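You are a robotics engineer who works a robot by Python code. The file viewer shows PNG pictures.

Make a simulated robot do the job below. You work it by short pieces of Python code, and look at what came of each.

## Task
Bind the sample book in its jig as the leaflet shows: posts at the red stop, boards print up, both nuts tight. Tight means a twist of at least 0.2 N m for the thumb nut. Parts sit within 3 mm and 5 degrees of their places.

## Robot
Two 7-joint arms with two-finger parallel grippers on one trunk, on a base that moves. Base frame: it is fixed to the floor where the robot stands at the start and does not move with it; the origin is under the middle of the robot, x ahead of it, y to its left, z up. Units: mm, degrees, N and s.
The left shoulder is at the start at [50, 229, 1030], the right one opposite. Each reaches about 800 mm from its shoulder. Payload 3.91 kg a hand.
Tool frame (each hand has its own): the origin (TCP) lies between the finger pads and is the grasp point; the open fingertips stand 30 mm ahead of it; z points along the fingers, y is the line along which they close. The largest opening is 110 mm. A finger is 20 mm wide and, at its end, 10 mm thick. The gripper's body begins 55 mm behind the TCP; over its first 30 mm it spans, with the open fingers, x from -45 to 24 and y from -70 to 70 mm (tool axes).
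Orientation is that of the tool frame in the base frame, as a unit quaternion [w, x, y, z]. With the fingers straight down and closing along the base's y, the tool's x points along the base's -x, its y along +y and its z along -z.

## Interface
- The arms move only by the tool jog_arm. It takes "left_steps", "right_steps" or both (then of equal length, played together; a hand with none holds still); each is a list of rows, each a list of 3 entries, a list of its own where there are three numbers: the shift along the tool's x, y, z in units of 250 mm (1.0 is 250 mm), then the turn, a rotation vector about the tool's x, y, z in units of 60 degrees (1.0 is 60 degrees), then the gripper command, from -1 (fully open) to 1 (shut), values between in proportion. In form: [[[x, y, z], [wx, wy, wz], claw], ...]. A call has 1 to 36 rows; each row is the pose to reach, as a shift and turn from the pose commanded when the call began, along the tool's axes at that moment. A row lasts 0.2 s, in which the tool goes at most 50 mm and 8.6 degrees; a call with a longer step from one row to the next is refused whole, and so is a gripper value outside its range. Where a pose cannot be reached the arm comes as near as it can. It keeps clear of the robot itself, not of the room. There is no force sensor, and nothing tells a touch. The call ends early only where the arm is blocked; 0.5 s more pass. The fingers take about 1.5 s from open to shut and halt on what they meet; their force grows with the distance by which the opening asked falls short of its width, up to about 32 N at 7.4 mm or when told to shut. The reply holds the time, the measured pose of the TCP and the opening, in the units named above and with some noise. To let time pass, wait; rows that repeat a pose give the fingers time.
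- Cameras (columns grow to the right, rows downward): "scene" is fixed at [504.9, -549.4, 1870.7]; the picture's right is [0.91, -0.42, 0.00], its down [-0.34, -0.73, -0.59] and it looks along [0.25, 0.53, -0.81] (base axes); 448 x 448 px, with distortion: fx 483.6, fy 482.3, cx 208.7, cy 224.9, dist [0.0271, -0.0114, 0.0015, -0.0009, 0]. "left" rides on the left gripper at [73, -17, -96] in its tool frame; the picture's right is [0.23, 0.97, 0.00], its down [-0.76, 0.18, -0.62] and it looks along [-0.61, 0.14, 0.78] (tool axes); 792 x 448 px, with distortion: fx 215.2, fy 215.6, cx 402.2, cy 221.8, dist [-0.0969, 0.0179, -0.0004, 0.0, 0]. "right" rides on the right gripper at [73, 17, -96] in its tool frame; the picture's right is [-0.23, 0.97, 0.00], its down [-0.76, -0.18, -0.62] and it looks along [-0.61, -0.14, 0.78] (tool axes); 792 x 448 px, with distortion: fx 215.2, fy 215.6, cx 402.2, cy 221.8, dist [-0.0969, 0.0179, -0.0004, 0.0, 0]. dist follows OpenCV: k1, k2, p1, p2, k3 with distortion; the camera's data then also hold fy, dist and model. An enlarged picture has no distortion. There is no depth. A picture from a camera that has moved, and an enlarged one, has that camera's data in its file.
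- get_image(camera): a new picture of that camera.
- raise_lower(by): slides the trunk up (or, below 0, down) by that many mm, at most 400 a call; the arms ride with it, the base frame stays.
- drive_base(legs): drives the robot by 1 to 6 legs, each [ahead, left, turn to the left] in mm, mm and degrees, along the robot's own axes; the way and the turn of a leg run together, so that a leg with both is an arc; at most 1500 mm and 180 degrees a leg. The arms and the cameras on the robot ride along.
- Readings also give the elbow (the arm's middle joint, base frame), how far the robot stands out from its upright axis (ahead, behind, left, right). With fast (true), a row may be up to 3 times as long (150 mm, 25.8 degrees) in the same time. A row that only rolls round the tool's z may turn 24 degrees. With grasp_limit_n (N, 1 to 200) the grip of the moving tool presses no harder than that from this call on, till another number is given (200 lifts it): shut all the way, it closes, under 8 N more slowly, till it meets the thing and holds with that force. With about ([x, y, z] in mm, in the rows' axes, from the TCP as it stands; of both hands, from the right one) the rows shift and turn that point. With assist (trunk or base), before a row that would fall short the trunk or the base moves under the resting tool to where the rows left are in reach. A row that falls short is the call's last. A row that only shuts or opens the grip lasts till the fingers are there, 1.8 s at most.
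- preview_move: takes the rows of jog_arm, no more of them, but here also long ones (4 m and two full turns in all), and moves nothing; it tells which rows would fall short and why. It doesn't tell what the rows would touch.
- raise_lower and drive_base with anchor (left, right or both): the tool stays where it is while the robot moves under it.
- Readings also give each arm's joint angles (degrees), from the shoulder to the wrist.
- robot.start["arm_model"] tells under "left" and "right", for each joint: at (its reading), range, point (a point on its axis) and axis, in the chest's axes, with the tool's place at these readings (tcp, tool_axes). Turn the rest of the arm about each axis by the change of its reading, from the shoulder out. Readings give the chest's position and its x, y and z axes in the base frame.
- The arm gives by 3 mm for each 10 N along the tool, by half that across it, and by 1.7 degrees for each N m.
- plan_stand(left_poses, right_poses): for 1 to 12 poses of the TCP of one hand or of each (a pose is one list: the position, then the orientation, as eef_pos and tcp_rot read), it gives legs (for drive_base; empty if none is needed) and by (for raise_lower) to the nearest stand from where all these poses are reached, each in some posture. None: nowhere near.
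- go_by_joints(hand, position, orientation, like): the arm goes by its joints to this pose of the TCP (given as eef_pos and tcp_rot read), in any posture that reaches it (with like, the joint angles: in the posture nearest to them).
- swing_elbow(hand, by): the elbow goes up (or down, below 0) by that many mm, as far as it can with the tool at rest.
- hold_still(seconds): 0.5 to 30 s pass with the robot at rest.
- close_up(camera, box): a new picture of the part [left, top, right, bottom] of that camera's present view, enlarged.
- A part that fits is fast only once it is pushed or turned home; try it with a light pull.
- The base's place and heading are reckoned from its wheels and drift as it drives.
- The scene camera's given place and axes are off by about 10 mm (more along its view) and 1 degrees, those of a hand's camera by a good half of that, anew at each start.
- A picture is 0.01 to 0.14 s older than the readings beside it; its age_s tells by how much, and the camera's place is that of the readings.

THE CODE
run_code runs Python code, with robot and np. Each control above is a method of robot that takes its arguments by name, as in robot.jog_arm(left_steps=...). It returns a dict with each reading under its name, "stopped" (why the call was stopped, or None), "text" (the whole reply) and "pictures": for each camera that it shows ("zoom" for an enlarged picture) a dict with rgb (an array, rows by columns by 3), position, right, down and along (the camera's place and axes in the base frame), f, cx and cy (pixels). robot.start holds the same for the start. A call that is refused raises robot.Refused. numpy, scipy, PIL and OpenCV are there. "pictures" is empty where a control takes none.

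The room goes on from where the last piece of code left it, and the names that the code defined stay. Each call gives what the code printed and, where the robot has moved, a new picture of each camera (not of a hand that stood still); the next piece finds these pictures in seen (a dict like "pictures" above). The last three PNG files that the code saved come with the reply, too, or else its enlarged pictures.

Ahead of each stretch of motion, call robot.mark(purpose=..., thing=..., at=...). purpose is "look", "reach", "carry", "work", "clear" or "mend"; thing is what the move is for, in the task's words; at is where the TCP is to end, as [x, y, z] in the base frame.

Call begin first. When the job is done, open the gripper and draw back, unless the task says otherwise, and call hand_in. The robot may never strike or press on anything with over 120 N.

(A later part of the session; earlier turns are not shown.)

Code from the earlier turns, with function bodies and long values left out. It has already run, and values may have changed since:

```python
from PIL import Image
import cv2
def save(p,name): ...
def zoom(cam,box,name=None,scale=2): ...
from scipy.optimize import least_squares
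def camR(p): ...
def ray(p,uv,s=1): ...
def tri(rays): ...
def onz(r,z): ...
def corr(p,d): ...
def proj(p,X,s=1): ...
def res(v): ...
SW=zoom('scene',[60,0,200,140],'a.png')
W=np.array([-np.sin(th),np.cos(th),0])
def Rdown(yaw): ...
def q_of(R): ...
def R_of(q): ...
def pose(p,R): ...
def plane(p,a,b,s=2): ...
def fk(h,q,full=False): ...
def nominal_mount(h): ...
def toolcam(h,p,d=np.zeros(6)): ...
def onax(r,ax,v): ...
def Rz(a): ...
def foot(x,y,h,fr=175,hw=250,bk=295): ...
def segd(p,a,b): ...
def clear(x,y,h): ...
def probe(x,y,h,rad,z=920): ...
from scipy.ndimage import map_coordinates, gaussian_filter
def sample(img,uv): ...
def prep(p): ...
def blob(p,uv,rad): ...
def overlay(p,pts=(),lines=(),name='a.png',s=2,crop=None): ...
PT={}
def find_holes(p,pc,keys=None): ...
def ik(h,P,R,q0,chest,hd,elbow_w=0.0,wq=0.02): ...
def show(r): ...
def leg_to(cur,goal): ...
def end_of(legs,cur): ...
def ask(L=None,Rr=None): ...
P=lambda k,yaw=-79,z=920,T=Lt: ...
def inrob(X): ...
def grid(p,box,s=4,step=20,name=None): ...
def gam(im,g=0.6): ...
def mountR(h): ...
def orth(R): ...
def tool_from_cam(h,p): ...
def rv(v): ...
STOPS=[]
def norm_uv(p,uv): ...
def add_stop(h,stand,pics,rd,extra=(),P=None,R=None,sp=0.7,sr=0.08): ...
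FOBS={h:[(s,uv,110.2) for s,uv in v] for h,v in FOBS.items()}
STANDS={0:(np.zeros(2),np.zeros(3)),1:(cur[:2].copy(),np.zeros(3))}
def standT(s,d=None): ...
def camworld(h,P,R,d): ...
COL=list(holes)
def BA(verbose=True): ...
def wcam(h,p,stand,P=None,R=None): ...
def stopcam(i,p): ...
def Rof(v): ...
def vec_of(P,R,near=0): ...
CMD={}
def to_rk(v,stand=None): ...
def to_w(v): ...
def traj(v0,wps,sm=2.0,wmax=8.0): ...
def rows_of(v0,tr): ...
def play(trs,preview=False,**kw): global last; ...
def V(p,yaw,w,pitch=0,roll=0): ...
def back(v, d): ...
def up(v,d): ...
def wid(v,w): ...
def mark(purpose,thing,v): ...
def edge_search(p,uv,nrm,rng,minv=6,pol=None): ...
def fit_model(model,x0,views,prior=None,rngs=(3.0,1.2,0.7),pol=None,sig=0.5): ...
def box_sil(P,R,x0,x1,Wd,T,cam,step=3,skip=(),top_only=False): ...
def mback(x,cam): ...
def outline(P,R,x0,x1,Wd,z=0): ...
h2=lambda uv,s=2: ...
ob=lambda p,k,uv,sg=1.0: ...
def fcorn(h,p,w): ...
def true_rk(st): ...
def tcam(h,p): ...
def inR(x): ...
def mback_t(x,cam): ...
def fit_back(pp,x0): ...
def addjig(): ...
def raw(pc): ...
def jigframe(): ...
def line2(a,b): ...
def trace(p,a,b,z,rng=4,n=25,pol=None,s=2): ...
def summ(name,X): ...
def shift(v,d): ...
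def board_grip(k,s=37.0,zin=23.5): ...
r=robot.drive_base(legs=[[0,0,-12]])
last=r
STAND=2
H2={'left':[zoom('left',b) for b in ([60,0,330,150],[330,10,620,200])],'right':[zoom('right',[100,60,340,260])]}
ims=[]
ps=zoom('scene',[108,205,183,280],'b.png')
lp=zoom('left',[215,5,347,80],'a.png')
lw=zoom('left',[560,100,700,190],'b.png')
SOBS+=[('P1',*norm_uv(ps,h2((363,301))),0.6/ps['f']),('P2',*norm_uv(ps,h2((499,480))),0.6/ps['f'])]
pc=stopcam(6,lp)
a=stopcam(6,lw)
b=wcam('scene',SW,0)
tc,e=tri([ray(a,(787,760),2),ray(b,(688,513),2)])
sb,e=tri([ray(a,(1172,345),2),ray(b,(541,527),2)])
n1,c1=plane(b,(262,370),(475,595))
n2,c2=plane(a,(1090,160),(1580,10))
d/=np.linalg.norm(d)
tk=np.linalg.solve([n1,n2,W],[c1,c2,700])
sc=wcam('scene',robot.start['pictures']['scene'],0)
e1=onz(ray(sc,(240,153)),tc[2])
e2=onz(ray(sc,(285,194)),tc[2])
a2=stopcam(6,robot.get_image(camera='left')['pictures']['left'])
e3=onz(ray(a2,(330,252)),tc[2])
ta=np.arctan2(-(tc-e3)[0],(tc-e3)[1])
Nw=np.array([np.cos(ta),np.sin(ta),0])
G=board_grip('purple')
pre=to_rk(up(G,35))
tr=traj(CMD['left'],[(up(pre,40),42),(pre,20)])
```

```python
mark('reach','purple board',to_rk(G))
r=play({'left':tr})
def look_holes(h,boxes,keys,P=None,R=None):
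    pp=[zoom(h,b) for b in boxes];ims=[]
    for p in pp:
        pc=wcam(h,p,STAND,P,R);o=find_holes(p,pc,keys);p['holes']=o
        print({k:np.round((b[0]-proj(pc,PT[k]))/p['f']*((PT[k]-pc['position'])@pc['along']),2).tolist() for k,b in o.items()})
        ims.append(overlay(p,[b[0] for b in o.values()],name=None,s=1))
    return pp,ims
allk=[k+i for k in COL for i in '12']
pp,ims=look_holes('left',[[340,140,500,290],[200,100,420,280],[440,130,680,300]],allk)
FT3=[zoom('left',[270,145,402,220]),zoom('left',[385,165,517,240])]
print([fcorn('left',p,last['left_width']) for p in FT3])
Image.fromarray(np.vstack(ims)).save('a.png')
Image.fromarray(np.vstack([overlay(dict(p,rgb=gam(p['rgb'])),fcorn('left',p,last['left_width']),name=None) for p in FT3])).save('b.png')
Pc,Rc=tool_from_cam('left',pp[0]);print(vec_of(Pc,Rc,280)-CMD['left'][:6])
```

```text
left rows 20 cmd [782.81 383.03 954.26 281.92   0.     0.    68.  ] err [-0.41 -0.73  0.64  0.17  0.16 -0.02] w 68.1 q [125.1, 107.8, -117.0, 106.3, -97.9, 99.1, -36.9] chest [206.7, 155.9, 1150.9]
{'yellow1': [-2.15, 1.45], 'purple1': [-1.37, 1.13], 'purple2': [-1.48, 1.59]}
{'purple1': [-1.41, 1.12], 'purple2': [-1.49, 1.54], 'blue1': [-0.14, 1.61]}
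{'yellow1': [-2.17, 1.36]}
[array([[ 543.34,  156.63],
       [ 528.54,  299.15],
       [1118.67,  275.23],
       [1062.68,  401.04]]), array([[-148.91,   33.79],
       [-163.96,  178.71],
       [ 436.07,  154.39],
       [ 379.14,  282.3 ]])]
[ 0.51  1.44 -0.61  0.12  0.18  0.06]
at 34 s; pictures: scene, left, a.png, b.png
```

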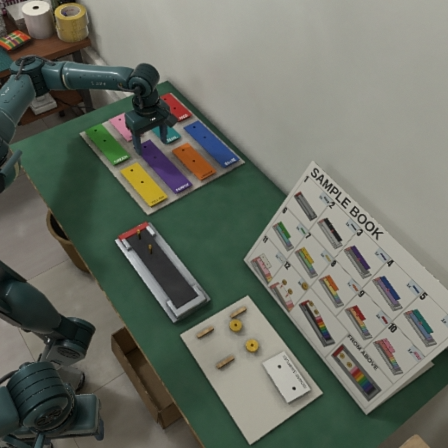

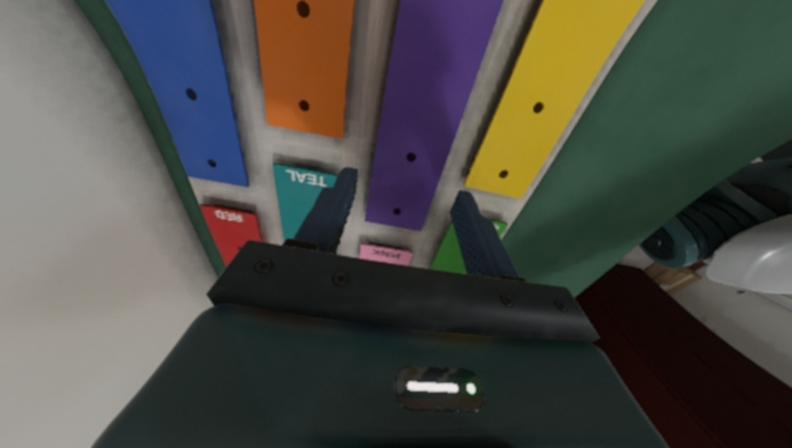

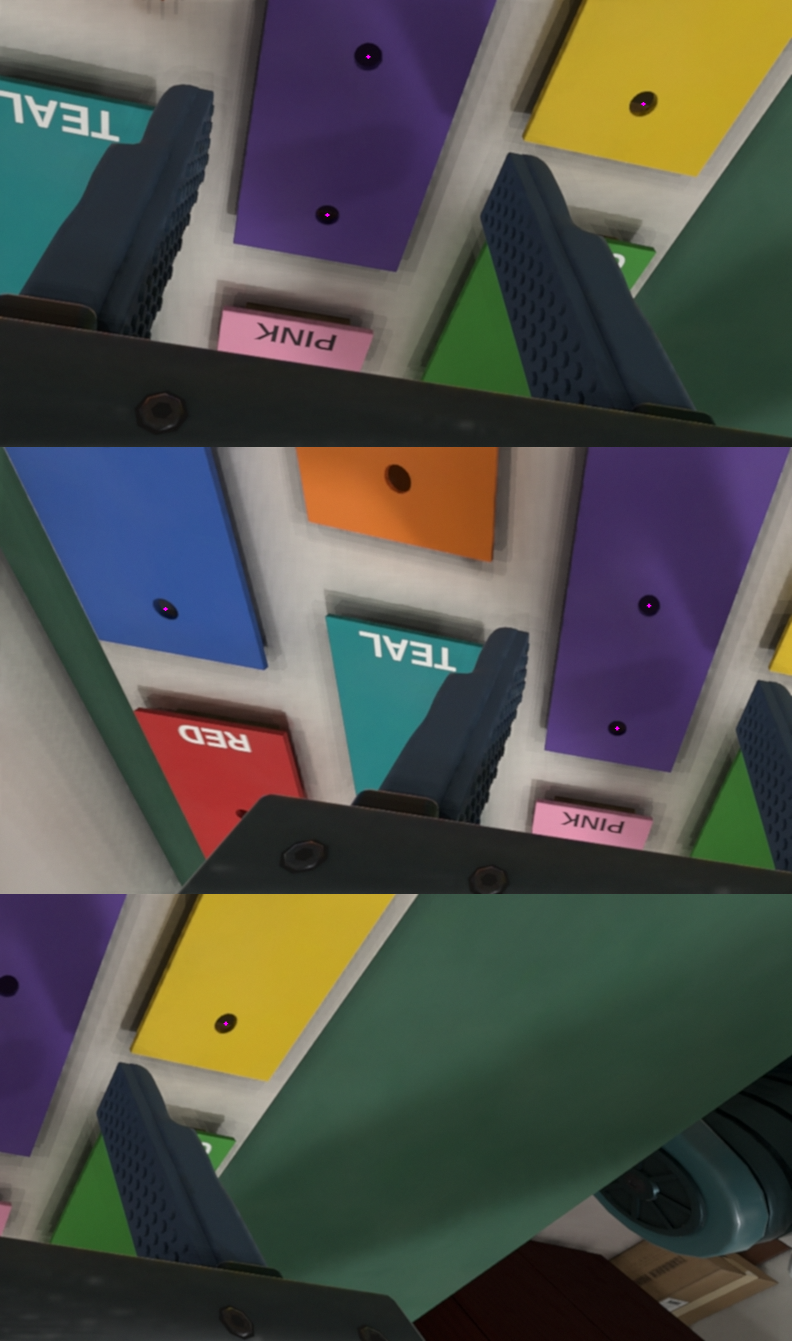

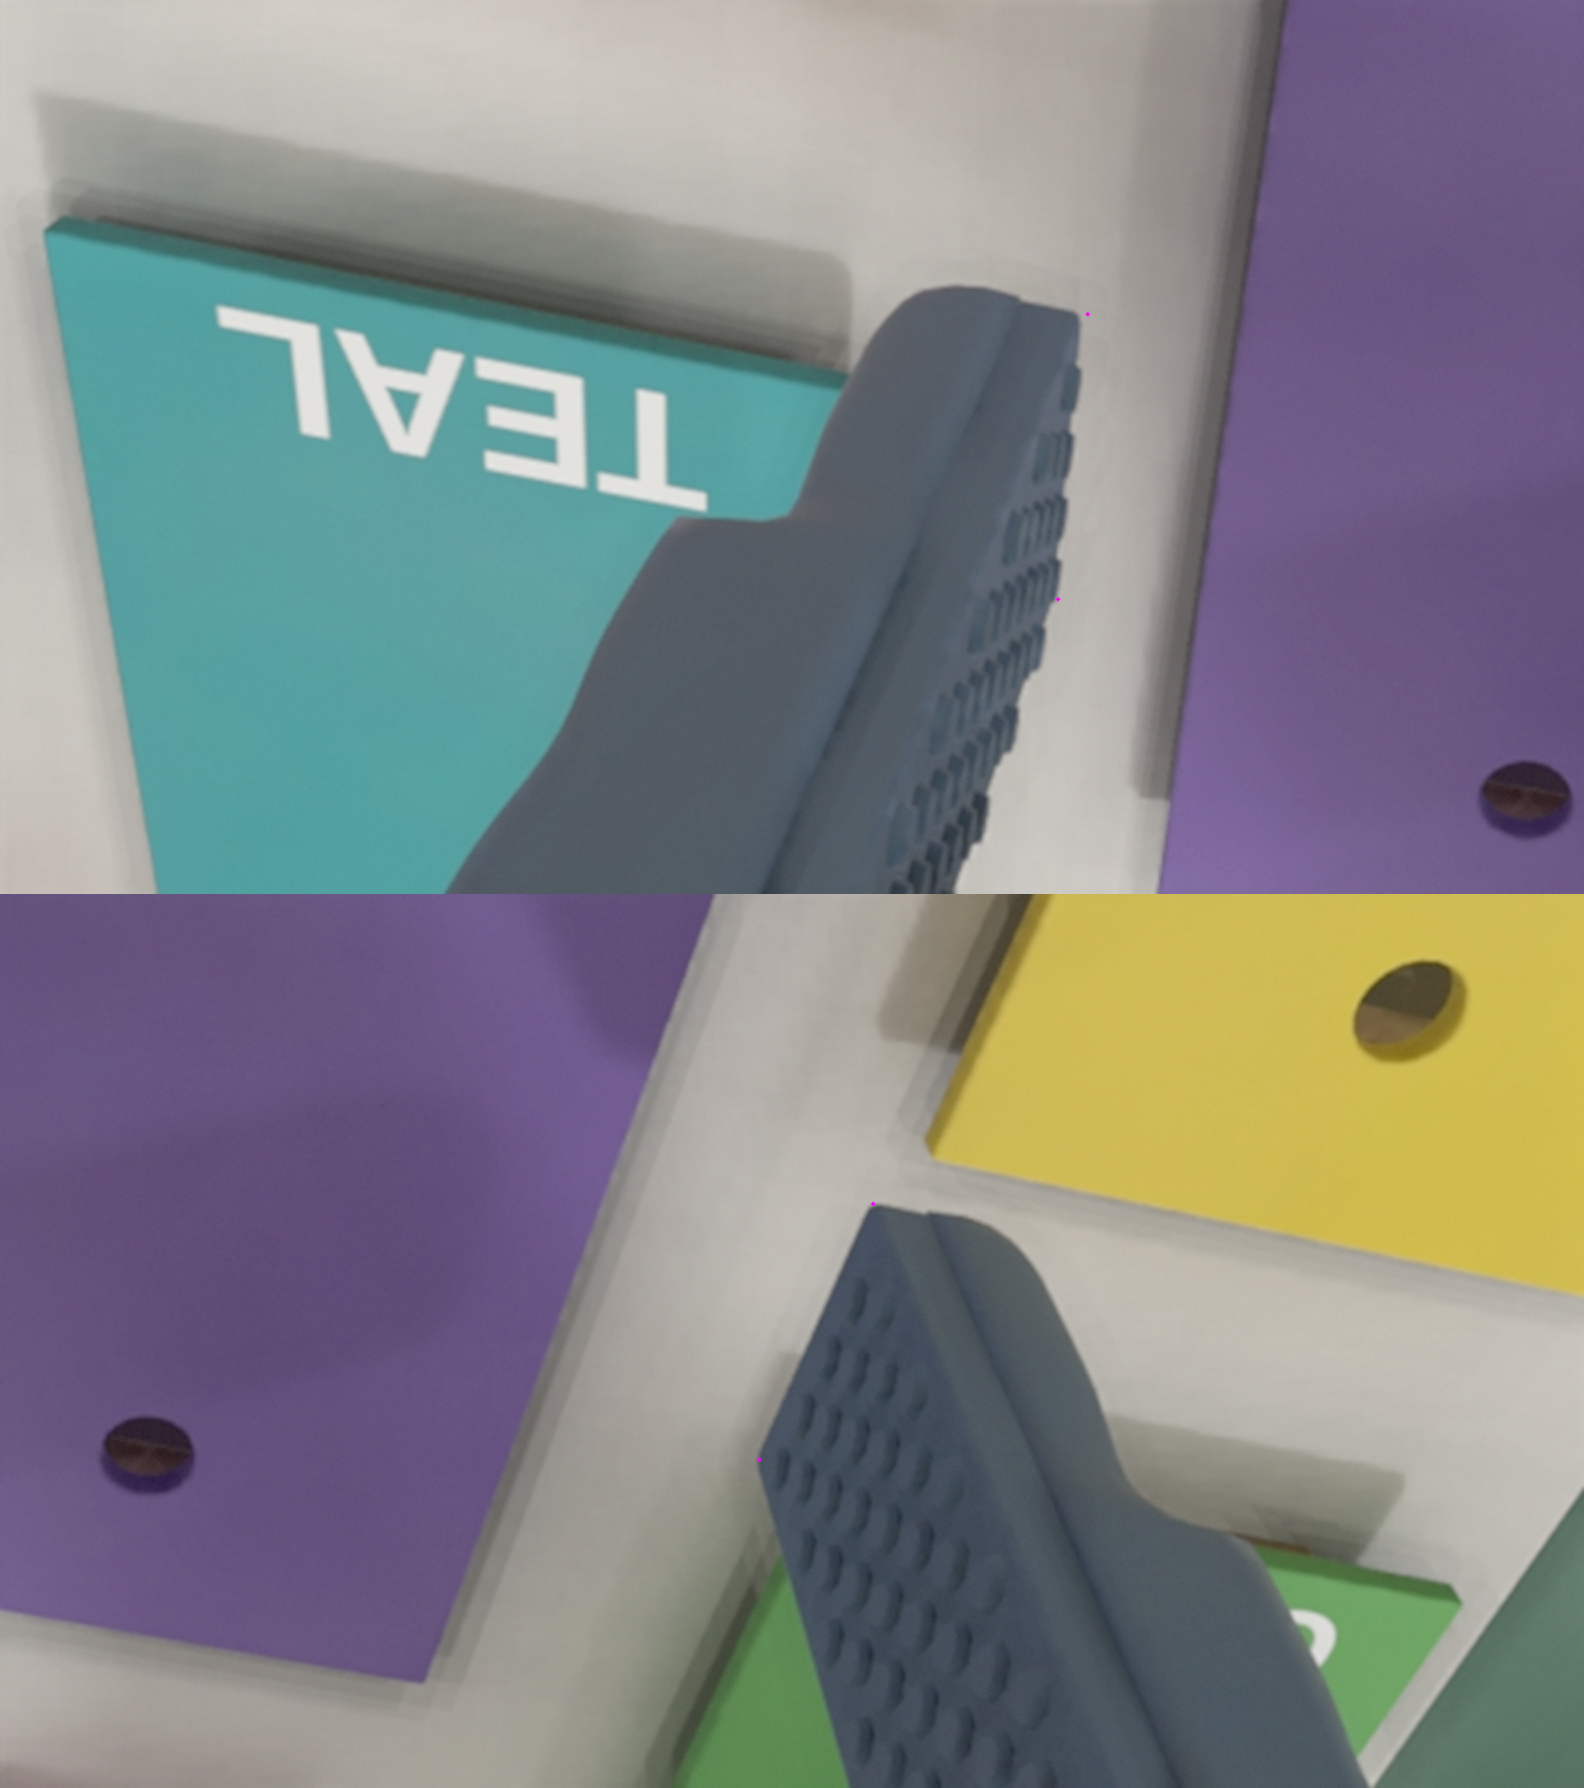

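```python
FOBS['left']+=[((1,-1),norm_uv(FT3[0],h2((1079,314))),68.1),((1,1),norm_uv(FT3[1],h2((873,311))),68.1),((-1,1),norm_uv(FT3[1],h2((758,566))),68.1)]
pp2,ims=look_holes('left',[[150,0,350,130],[460,80,600,190]],allk)
Pavg=(Pc+last['left_eef_pos']+CMD['left'][:3])/3
st=add_stop('left',2,[pp[0],pp[1]]+pp2,last,P=Pavg,sp=0.6);BA()
offL=np.r_[true_rk(st)-CMD['left'][:6],0];print(offL)
for k in('P1','P2','purple1','purple2'):print(k,PT[k])
Image.fromarray(np.vstack(ims)).save('a.png')
```

```text
{'orange1': [-0.7, 2.1], 'blue2': [0.24, 2.26]}
{'yellow1': [-2.13, 1.45], 'yellow2': [-2.42, 2.01]}
scene [ 8.16 -1.5   4.3   0.28  0.53 -0.75  0.08] +- [1.35 1.31 2.98 0.05 0.07 0.07 0.24]
left [-2.02  1.1  -3.63  0.19 -0.66  0.22 -0.06] +- [0.21 0.34 0.79 0.07 0.07 0.06 0.15]
right [ 3.46 -4.03  7.02 -0.45  0.59 -0.04 -0.03] +- [0.2  0.33 0.73 0.07 0.07 0.06 0.13]
finger [ 9.62  0.79 29.97] stands {1: array([ 0.61, -0.37, -0.06]), 2: array([ 0.58, -0.7 , -0.18])} rms [0.43, 0.51, 0.31, 0.61, 0.37, 0.5, 0.7, 0.37, 0.39, 0.2]
stop corr [[ 0.01 -0.18  0.37  0.01 -0.    0.01]
 [ 0.26  0.1  -0.19 -0.   -0.03 -0.07]
 [ 0.17  0.05 -0.39  0.11 -0.   -0.01]
 [ 0.2   0.35  0.14  0.03 -0.01  0.03]
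 [-0.23  0.07 -0.2  -0.    0.03  0.01]
 [ 0.03 -0.32 -0.11  0.01  0.01 -0.  ]]
board z 895.9818151714156 +- 0.7608267335498708 spacing 52.062165861412154
[ 0.06 -0.08 -0.1   0.11  0.18  0.05  0.  ]
P1 [654.78 121.34 936.4 ]
P2 [664.3   70.2  936.45]
purple1 [776.63 417.28 895.98]
purple2 [787.22 366.31 896.  ]
at 34 s; pictures: a.png
```

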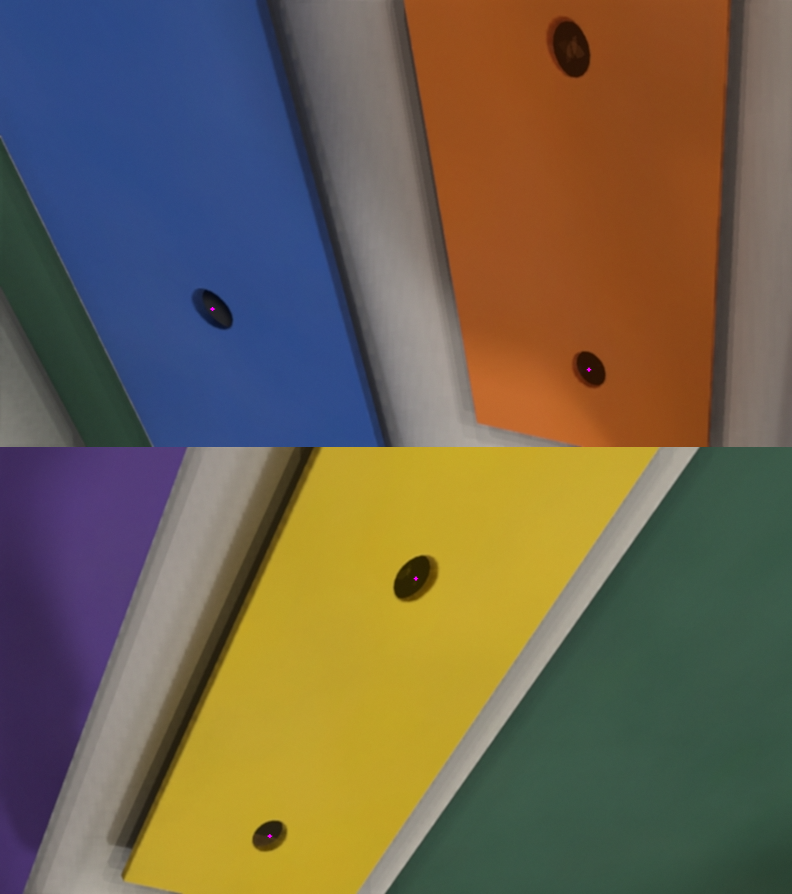

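```python
ZIN=24.2;HS=52.06
offL=np.array([0,0,0,0.1,0.17,0.03,0])
def cmdL(vw): return to_rk(vw)-offL
def hole_model(x,cam):
    "two rims on the board's top; x = hole-2 centre(3), yaw, pitch, roll in the tool frame, radius"
    a=np.linspace(0,2*np.pi,40,endpoint=False);c=np.stack([np.cos(a),np.sin(a),0*a],1);t=np.stack([-np.sin(a),np.cos(a),0*a],1);R=rv([0,0,x[3]])@rv([x[5],x[4],0])
    X=np.vstack([c*x[6],c*x[6]+[-HS,0,0]]);c=np.vstack([c,c]);t=np.vstack([t,t])
    return X@R.T+x[:3],(X+0.1*c)@R.T+x[:3],(X+0.1*t)@R.T+x[:3]
def inhand(h,box,guess):
    p=zoom(h,box);pc=tcam(h,p);cs=[]
    for X in guess:
        dep=(X-pc['position'])@pc['along'];b=blob(p,proj(pc,X),3.8*p['f']/dep);cs.append(b)
    return p,pc,cs
def solve_z(pc,uvs):
    r=[ray(pc,u) for u in uvs];f=lambda z:np.linalg.norm(onax(r[0],2,z)-onax(r[1],2,z))
    z=20+(HS-f(20))/(f(21)-f(20));return z,[onax(q,2,z) for q in r]
G=board_grip('purple',zin=ZIN);Gc=cmdL(G)
tr=np.vstack([traj(CMD['left'],[(Gc,14)]),wid(Gc,0)])
r=play({'left':tr},grasp_limit_n=15)
BOXH=[335,160,485,245]
p,pc,cs=inhand('left',BOXH,np.array([[-37,0,ZIN],[15,0,ZIN]]));print(solve_z(pc,[c[0] for c in cs]))
overlay(dict(p,rgb=gam(p['rgb'])),np.vstack([c[2] for c in cs]))
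print([onax(ray(pc,c[0]),2,ZIN) for c in cs])
```

```text
left rows 6 cmd [782.85 383.61 920.18 281.82  -0.17  -0.03   0.  ] err [ 0.25 -1.41  2.12  0.27  0.33  0.01] w 54.4 q [122.1, 108.1, -120.7, 105.9, -99.1, 92.6, -37.1] chest [206.7, 155.9, 1150.9]
Traceback (most recent call last):
  File "code49", line 22, in <module>
    p,pc,cs=inhand('left',BOXH,np.array([[-37,0,ZIN],[15,0,ZIN]]));print(solve_z(pc,[c[0] for c in cs]))
                                                                                     ~^^^
TypeError: 'NoneType' object is not subscriptable
at 37 s; pictures: scene, left, 195_zoom.png
```

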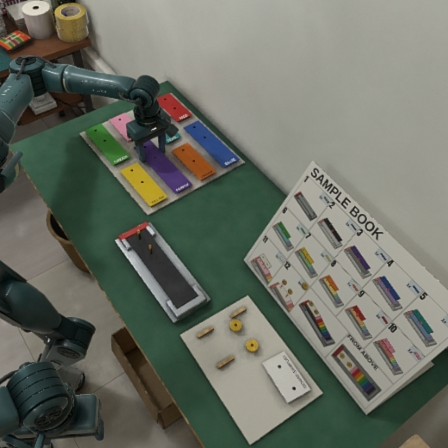

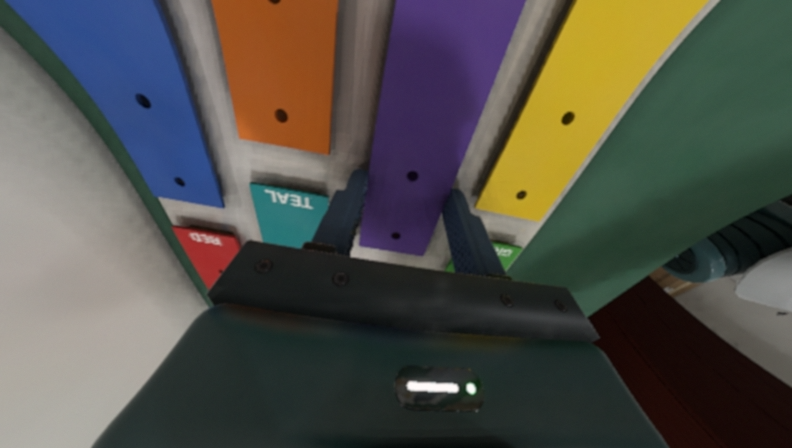

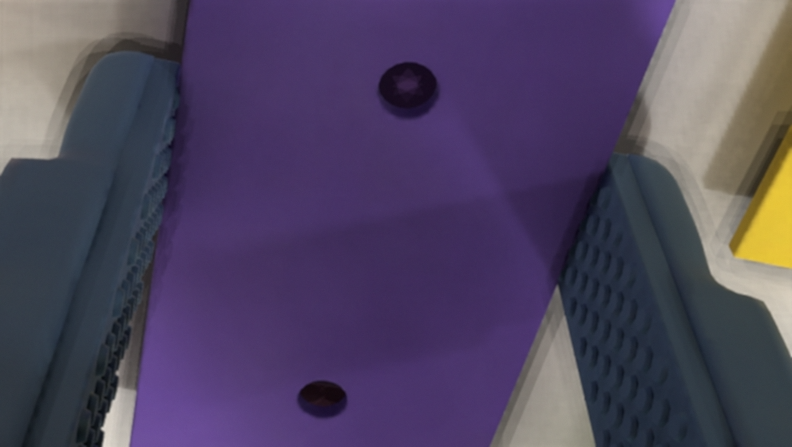

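```python
def rectify(pc,c,half=7.0,res=0.05,R=np.eye(3),raw=False):
    t=np.arange(-half,half+1e-6,res);gy,gx=np.meshgrid(t,t) # rows: local -x downward, columns: local +y
    X=np.stack([-gx,gy,0*gx],-1).reshape(-1,3)@R.T+c;uv=proj(pc,X).reshape(len(t),len(t),2)
    return sample(pc['rgb'].astype(float) if raw else prep(pc),uv)
def fit_circle(P,r0=None,sc=0.06):
    f=lambda x:np.linalg.norm(P-x[:2],axis=1)-(x[2] if r0 is None else r0)
    s=least_squares(f,np.r_[P.mean(0),3.7 if r0 is None else r0],loss='cauchy',f_scale=0.3);s=least_squares(f,s.x,loss='cauchy',f_scale=sc);return s.x,np.median(np.abs(s.fun))
def rim(pc,c,R=np.eye(3),r=3.75,thr=7):
    c=np.array(c,float);img=prep(pc);a=np.linspace(0,2*np.pi,72,endpoint=False);d=np.stack([np.cos(a),np.sin(a),0*a],1)
    for ro in(3.0,1.2,0.7):
        t=np.arange(r+ro,r-ro,-0.025);X=(d[:,None]*t[None,:,None]).reshape(-1,3)@R.T+c
        pr=sample(img,proj(pc,X).reshape(len(a),len(t),2));pr=gaussian_filter(pr,(0,1.5,0));g=np.linalg.norm(np.gradient(pr,axis=1),axis=2);P=[]
        for i in range(len(a)):
            k=12;dd=np.linalg.norm(pr[i,k:]-pr[i,:-k],axis=1);j=np.where(dd>thr*(1.6 if ro>2 else 1))[0]
            if not len(j): continue
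            j=j[0]+k;lo=max(0,j-8);m=lo+g[i,lo:j+10].argmax();w=(g[i,max(0,m-6):m+7]-0.5*g[i,m]).clip(0)
            P.append(d[i,:2]*(t[max(0,m-6):m+7]*w).sum()/w.sum())
        P=np.array(P);x,e=fit_circle(P,r if ro>1 else None);c0=c;c=c+R@np.r_[x[:2],0]
    return c,x[2],e,np.c_[P,np.zeros(len(P))]@R.T+c0
def box_at(h,X,pc=None):
    pc=tcam(h,robot.start['pictures'][h]) if pc is None else pc;u=proj(pc,np.array(X,float));u=np.clip(u,[66,38],[726,410]);return [int(u[0]-66),int(u[1]-37),int(u[0]+66),int(u[1]+38)]
def panel(pc,c,marks=(),half=7.0,res=0.025,g=0.6,R=np.eye(3)):
    im=gam(np.clip(rectify(pc,c,half,res,R,raw=True),0,255),g).copy();f=lambda X:(lambda l:(int((l[1]+half)/res*16),int((half-l[0])/res*16)))(R.T@(X-c))
    for X,rad,col in marks: cv2.circle(im,f(X),int(rad/res*16),col,1,cv2.LINE_AA,4)
    return im
def holes_in_hand(h,x1=-37.0,x2=None,z=ZIN,name='a.png'):
    x2=x1+HS if x2 is None else x2;out=[];pcs=[]
    for x in(x1,x2):
        pc=tcam(h,zoom(h,box_at(h,[x,0,z])));pcs.append(pc);out.append(rim(pc,[x,0,z]))
    o=pcs[0]['position'];s=HS/np.linalg.norm(out[0][0]-out[1][0]);Hh=[o+(q[0]-o)*s for q in out]
    print('holes at z0',out[0][0],out[1][0],'r',[round(q[1],2) for q in out],'e',[round(q[2],3) for q in out],'| by spacing',Hh[0],Hh[1])
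    if name: Image.fromarray(np.hstack([panel(pc,q[0],[(q[0],q[1],(0,255,255))]) for pc,q in zip(pcs,out)])).save(name)
    return np.array(Hh),pcs,out
Hh,pcs,out=holes_in_hand('left')
Pc,Rc=tool_from_cam('left',p);print(vec_of(Pc,Rc,280)-CMD['left'][:6])
```

```text
holes at z0 [-37.02  -0.18  24.2 ] [15.08 -0.19 24.2 ] r [np.float64(3.84), np.float64(3.79)] e [np.float64(0.029), np.float64(0.028)] | by spacing [-36.93  -0.19  24.1 ] [15.13 -0.21 24.1 ]
[0.89 0.45 0.08 0.23 0.35 0.06]
at 37 s; pictures: a.png
```

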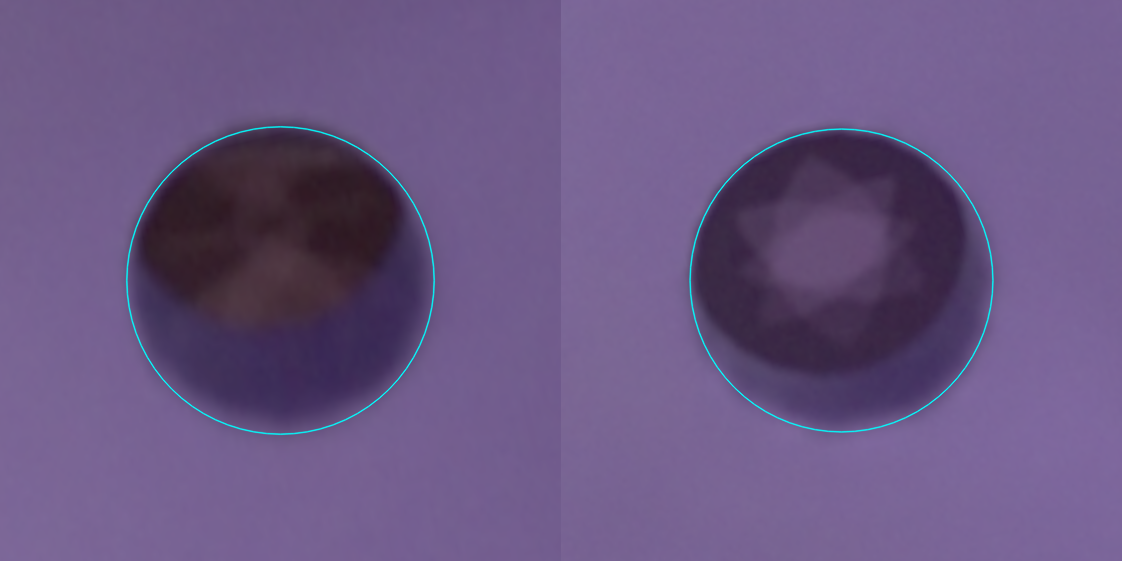

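```python
def place_pose(Hh,ztop,w=0):
    "world tool pose that puts the held holes Hh (tool frame) over the posts, board top at ztop"
    d=PT['P2']-PT['P1'];e=Hh[1]-Hh[0];yaw=np.degrees(np.arctan2(d[1],d[0]))%360+np.degrees(np.arctan2(e[1],e[0]))
    m=(PT['P1']+PT['P2'])/2;m[2]=ztop;return V(m-Rdown(yaw)@Hh.mean(0),yaw,w)
ZP=(PT['P1'][2]+PT['P2'][2])/2
def carry_tr(c,hov):
    A=up(hov,16);mid=c+0.33*(A-c);mid[2]=A[2]+2
    return traj(c,[(up(c,24),15),(mid,36),(A,42),(hov,8)])
hov=cmdL(place_pose(Hh,ZP+2+3));tr=carry_tr(CMD['left'],hov);print(tr[:,:3])
mark('carry','purple board onto the posts',up(hov,-32))
r=play({'left':tr})
def peek(h,Hh,gap=2.0,name='a.png'):
    H2_,pcs,out=holes_in_hand(h,Hh[0][0],Hh[1][0],Hh[:,2].mean(),None);ims=[]
    for pc,q in zip(pcs,H2_):
        c=q+[0,0,3+gap];ims.append(panel(pc,c,[(c,1.9,(0,255,255)),(c,0.05,(0,255,255))]))
    Image.fromarray(np.hstack(ims)).save(name);return H2_,pcs
Hh,pcs=peek('left',Hh)
Pc,Rc=tool_from_cam('left',r['pictures']['left']) if r['pictures'] else (None,None)
zoom('scene',[108,205,183,280],'b.png')
```

```text
[[782.85 383.61 924.06]
 [782.29 382.26 934.89]
 [776.69 368.62 948.62]
 [765.37 341.1  961.27]
 [752.66 310.18 973.47]
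 [738.88 276.66 981.27]
 [723.64 239.59 983.06]
 [707.87 201.24 982.67]
 [692.11 162.89 982.28]
 [676.36 124.58 981.89]
 [664.91  96.75 979.44]
 [660.98  87.17 973.42]
 [660.98  87.17 967.59]
 [660.98  87.17 965.52]]
left rows 14 cmd [660.98  87.17 965.52 280.6   -0.17  -0.03   0.  ] err [ 0.22 -0.67 -0.02 -0.05  0.08 -0.04] w 54.4 q [114.7, 57.9, -118.5, 119.8, -82.0, 77.5, 19.0] chest [206.8, 155.8, 1150.8]
holes at z0 [-36.94  -0.15  24.1 ] [15.12 -0.22 24.1 ] r [np.float64(3.88), np.float64(3.79)] e [np.float64(0.039), np.float64(0.023)] | by spacing [-36.93  -0.16  24.08] [15.13 -0.23 24.08]
at 40 s; pictures: scene, left, a.png, b.png
```

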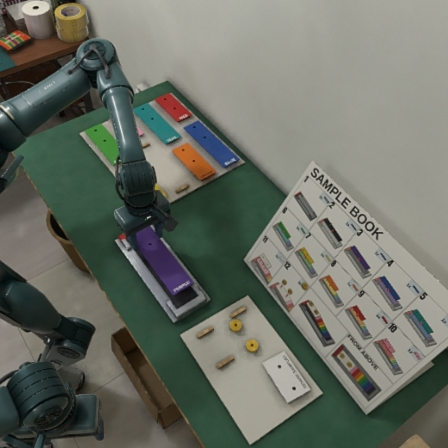

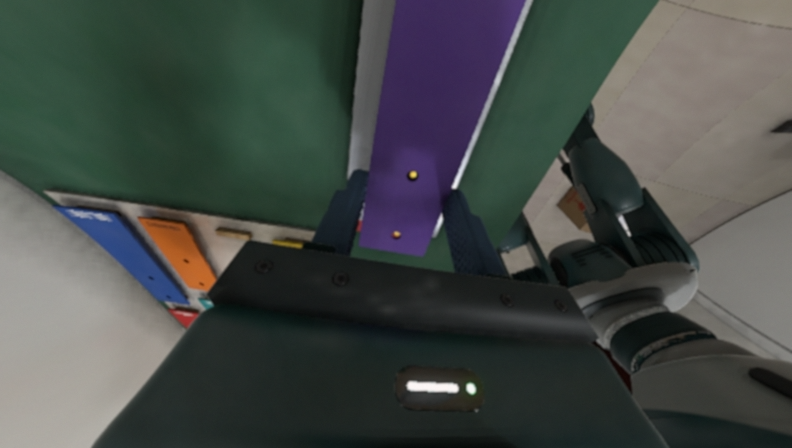

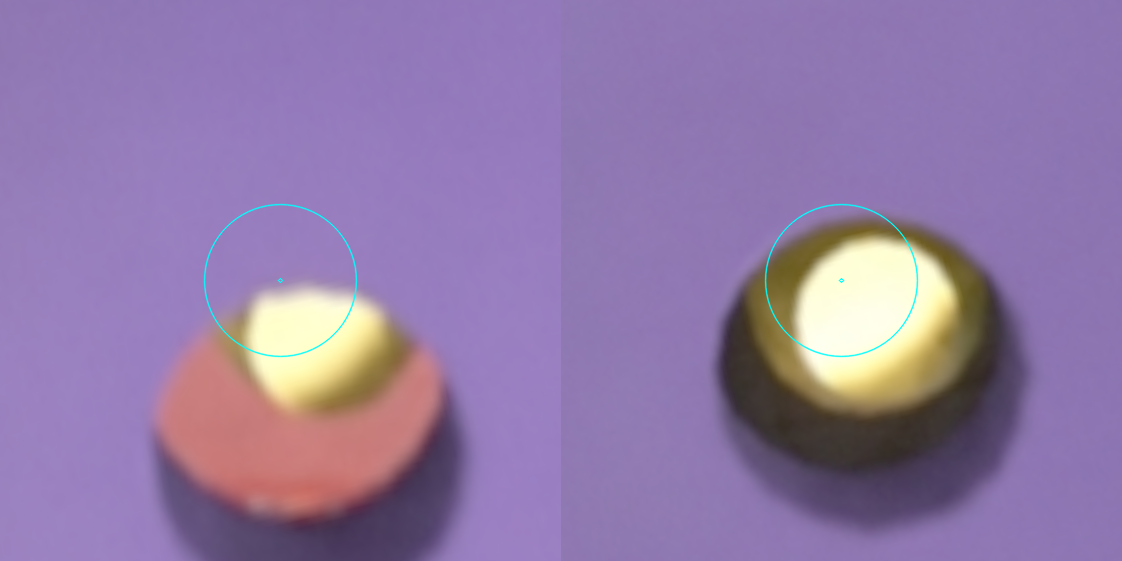

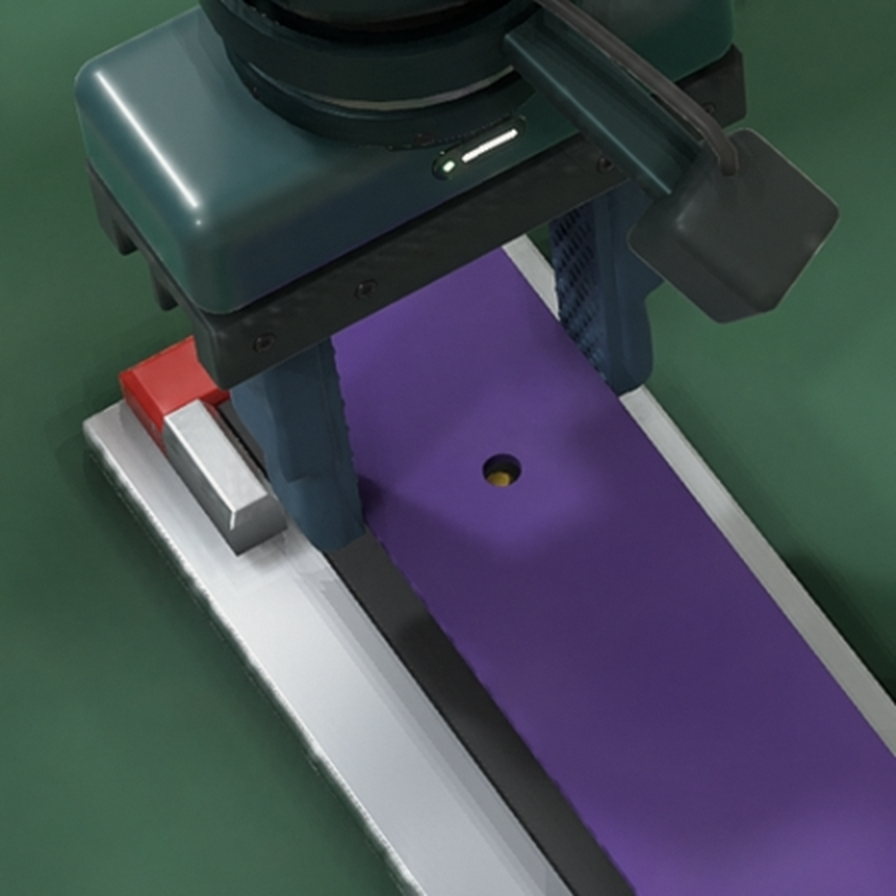

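```python
c=CMD['left'];a=shift(c,[-0.5,0.85,0.3])
tr=np.vstack([a,traj(a,[(up(a,-4),2.5),(up(a,-30.8),9)])])
r=play({'left':tr})
Hh2,pcs2,out=holes_in_hand('left',name=None)
p=zoom('left',[325,160,515,268]);overlay(dict(p,rgb=gam(p['rgb'],.7)))
zoom('scene',[108,205,183,280],'b.png')
```

```text
left rows 8 cmd [660.05  87.51 934.42 280.6   -0.17  -0.03   0.  ] err [-1.05 -1.41  0.48 -0.05  0.08 -0.04] w 54.4 q [110.6, 57.2, -120.0, 119.8, -86.2, 73.9, 20.3] chest [206.7, 155.9, 1150.8]
holes at z0 [-36.73  -0.27  24.2 ] [15.13 -0.36 24.2 ] r [np.float64(3.89), np.float64(3.92)] e [np.float64(0.047), np.float64(0.045)] | by spacing [-37.16  -0.2   24.68] [14.9  -0.28 24.68]
at 42 s; pictures: scene, left, a.png, b.png
```

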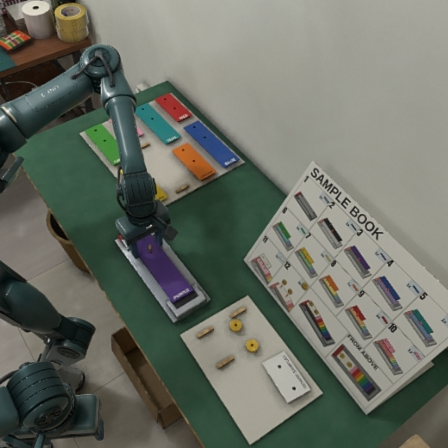

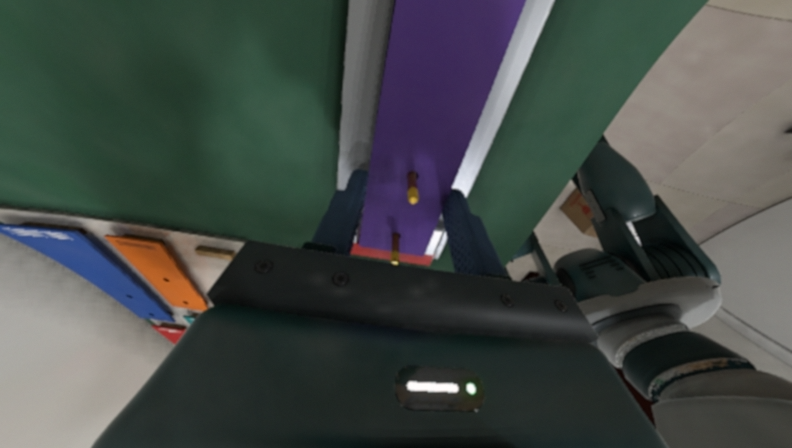

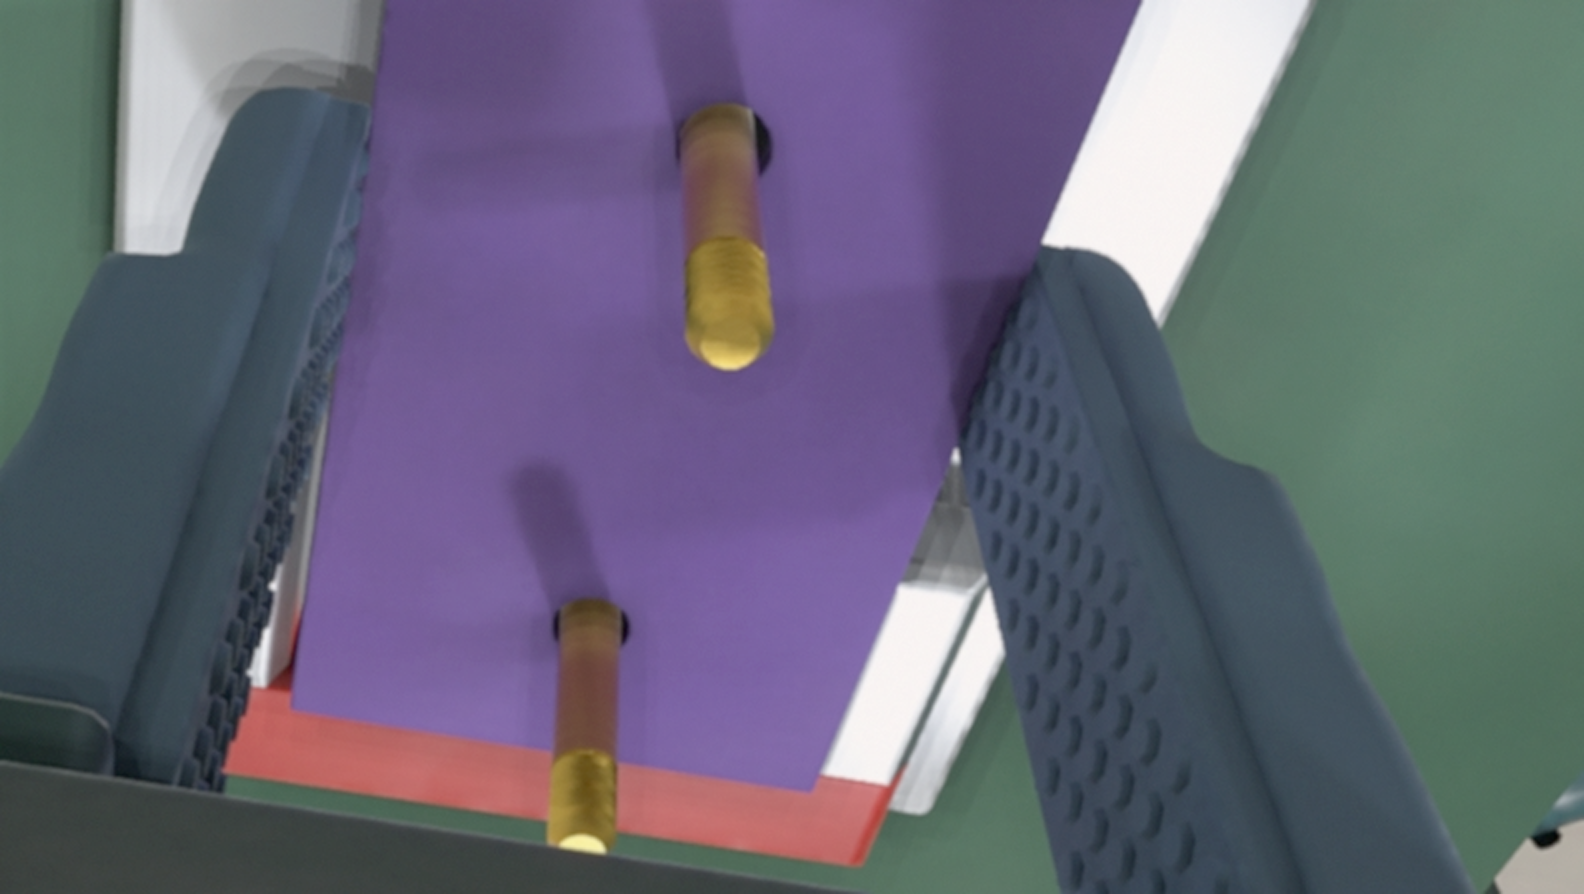

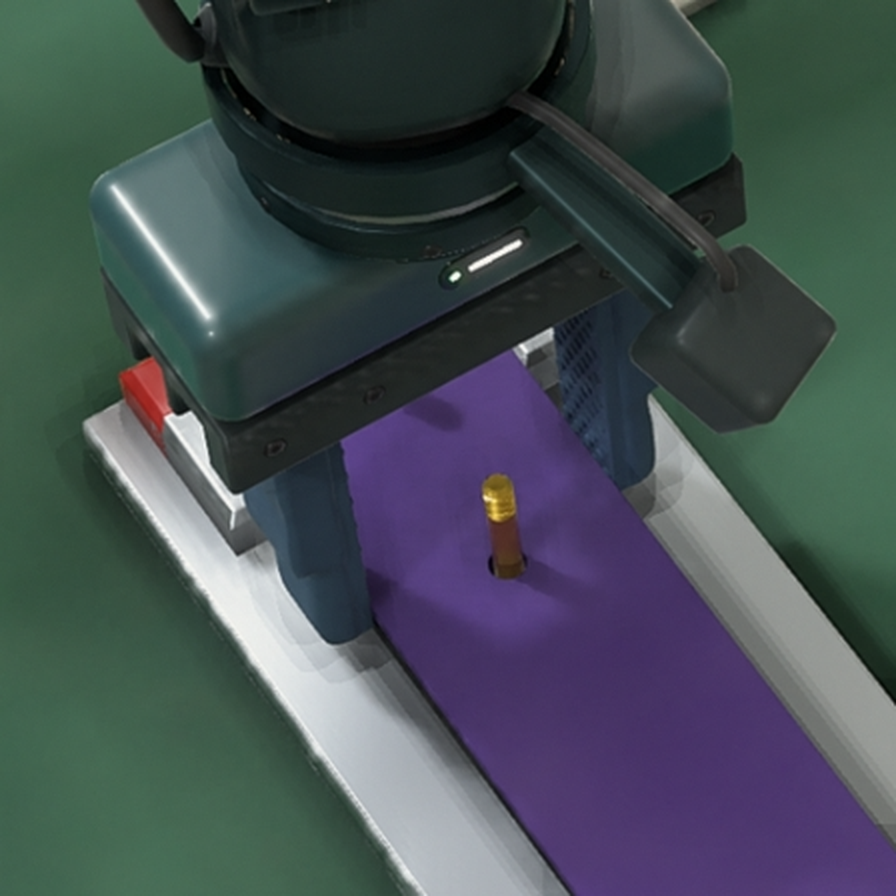

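```python
pc=tcam('left',p)
z,X=solve_z(pc,[h2((585,751)),h2((727,237))]);print('ring near edges',z,X)
for zz in(-1,-2,-3,-4): print(zz,onax(ray(pc,(729,349),2),2,zz))
def post_top(pc,X,R=np.eye(3),r=2.0,show=False):
    "bright flat top of a post: grid search then circle fit in the plane of the top"
    a=np.linspace(0,2*np.pi,48,endpoint=False);d=np.stack([np.cos(a),np.sin(a),0*a],1)@R.T;img=prep(pc).sum(2)[...,None].repeat(3,2);best=[]
    g=np.arange(-2,2.01,0.05);O=np.stack(np.meshgrid(g,g,[0.]),-1).reshape(-1,3)@R.T+X
    f=lambda rr:sample(img,proj(pc,(O[:,None]+d*rr).reshape(-1,3)))[:,0].reshape(len(O),-1)
    s=np.tanh((f(r-0.3)-f(r+0.3))/60).mean(1);return O[s.argmax()],s.max()
def scene_posts(name=None):
    p=zoom('scene',[108,205,183,280]);pc=wcam('scene',p,0);o=[post_top(pc,PT[k]) for k in('P1','P2')]
    if name: overlay(p,[proj(pc,q[0]) for q in o],name=name)
    return np.array([q[0] for q in o]),[round(q[1],2) for q in o]
SP0=np.array([post_top(wcam('scene',ps,0),PT[k])[0] for k in('P1','P2')]);print('ref',SP0,SP0-[PT['P1'],PT['P2']])
q,s=scene_posts();print(q-SP0,s)
print(post_top(pc,np.array([15,0,-2.5])))
```

```text
ring near edges 5.655945527090083 [array([-34.64,  -0.69,   5.66]), array([17.42, -1.23,  5.66])]
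-1 [12.69 -0.11 -1.  ]
-2 [13.31 -0.3  -2.  ]
-3 [13.93 -0.5  -3.  ]
-4 [14.56 -0.69 -4.  ]
ref [[654.63 121.39 936.4 ]
 [664.25  70.25 936.45]] [[-0.15  0.05  0.  ]
 [-0.05  0.05  0.  ]]
[[ 0.45  1.95  0.  ]
 [-1.95 -2.05  0.  ]] [np.float64(0.06), np.float64(0.22)]
(array([13.7, -0.3, -2.5]), np.float64(0.7001708454203875))
at 42 s; pictures: 210_zoom.png
```

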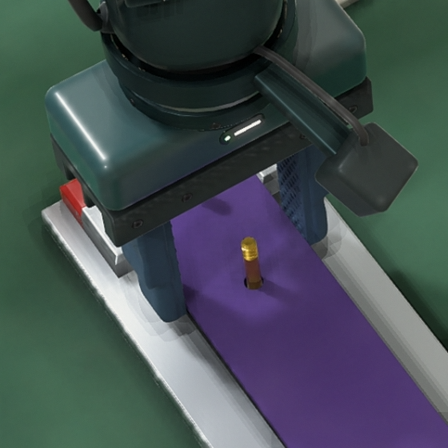

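```python
c=CMD['left'];o=wid(c,68);mark('clear','purple board',up(o,36))
tr=np.vstack([o,traj(o,[(up(o,36),16)])]);r=play({'left':tr})
def posts_in_hand(h,guess,name='a.png'):
    pcs=[tcam(h,zoom(h,box_at(h,X))) for X in guess];o=[post_top(pc,X) for pc,X in zip(pcs,guess)];o=[post_top(pc,q[0]) for pc,q in zip(pcs,o)]
    cp=pcs[0]['position'];s=HS/np.linalg.norm(o[0][0]-o[1][0]);Q=np.array([cp+(q[0]-cp)*s for q in o]);print('posts',o,'by spacing',Q)
    if name: Image.fromarray(np.hstack([panel(pc,q[0],[(q[0],2.0,(0,255,255))],g=1) for pc,q in zip(pcs,o)])).save(name)
    return Q
Q=posts_in_hand('left',np.array([[-37.5,0,33.],[14.5,0,33.]]))
p=zoom('left',[325,150,515,258]);overlay(dict(p,rgb=gam(p['rgb'],.7)),name='c.png')
q,s=scene_posts('b.png');print(q-SP0,s)
```

```text
left rows 6 cmd [660.05  87.51 970.42 280.6   -0.17  -0.03  68.  ] err [-0.65 -0.11  0.58 -0.21  0.08 -0.04] w 68.1 q [116.0, 58.0, -118.6, 120.2, -81.1, 78.1, 19.1] chest [207.8, 156.2, 1149.6]
posts [(array([-35.6,  -0.2,  33. ]), np.float64(0.9999848077286906)), (array([16.2, -0.6, 33. ]), np.float64(0.9999948348999984))] by spacing [[-36.15  -0.1   33.66]
 [ 15.91  -0.51  33.66]]
[[-0.65 -0.05  0.  ]
 [-0.5  -0.15  0.  ]] [np.float64(0.93), np.float64(0.85)]
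at 44 s; pictures: scene, left, a.png, c.png, b.png
```

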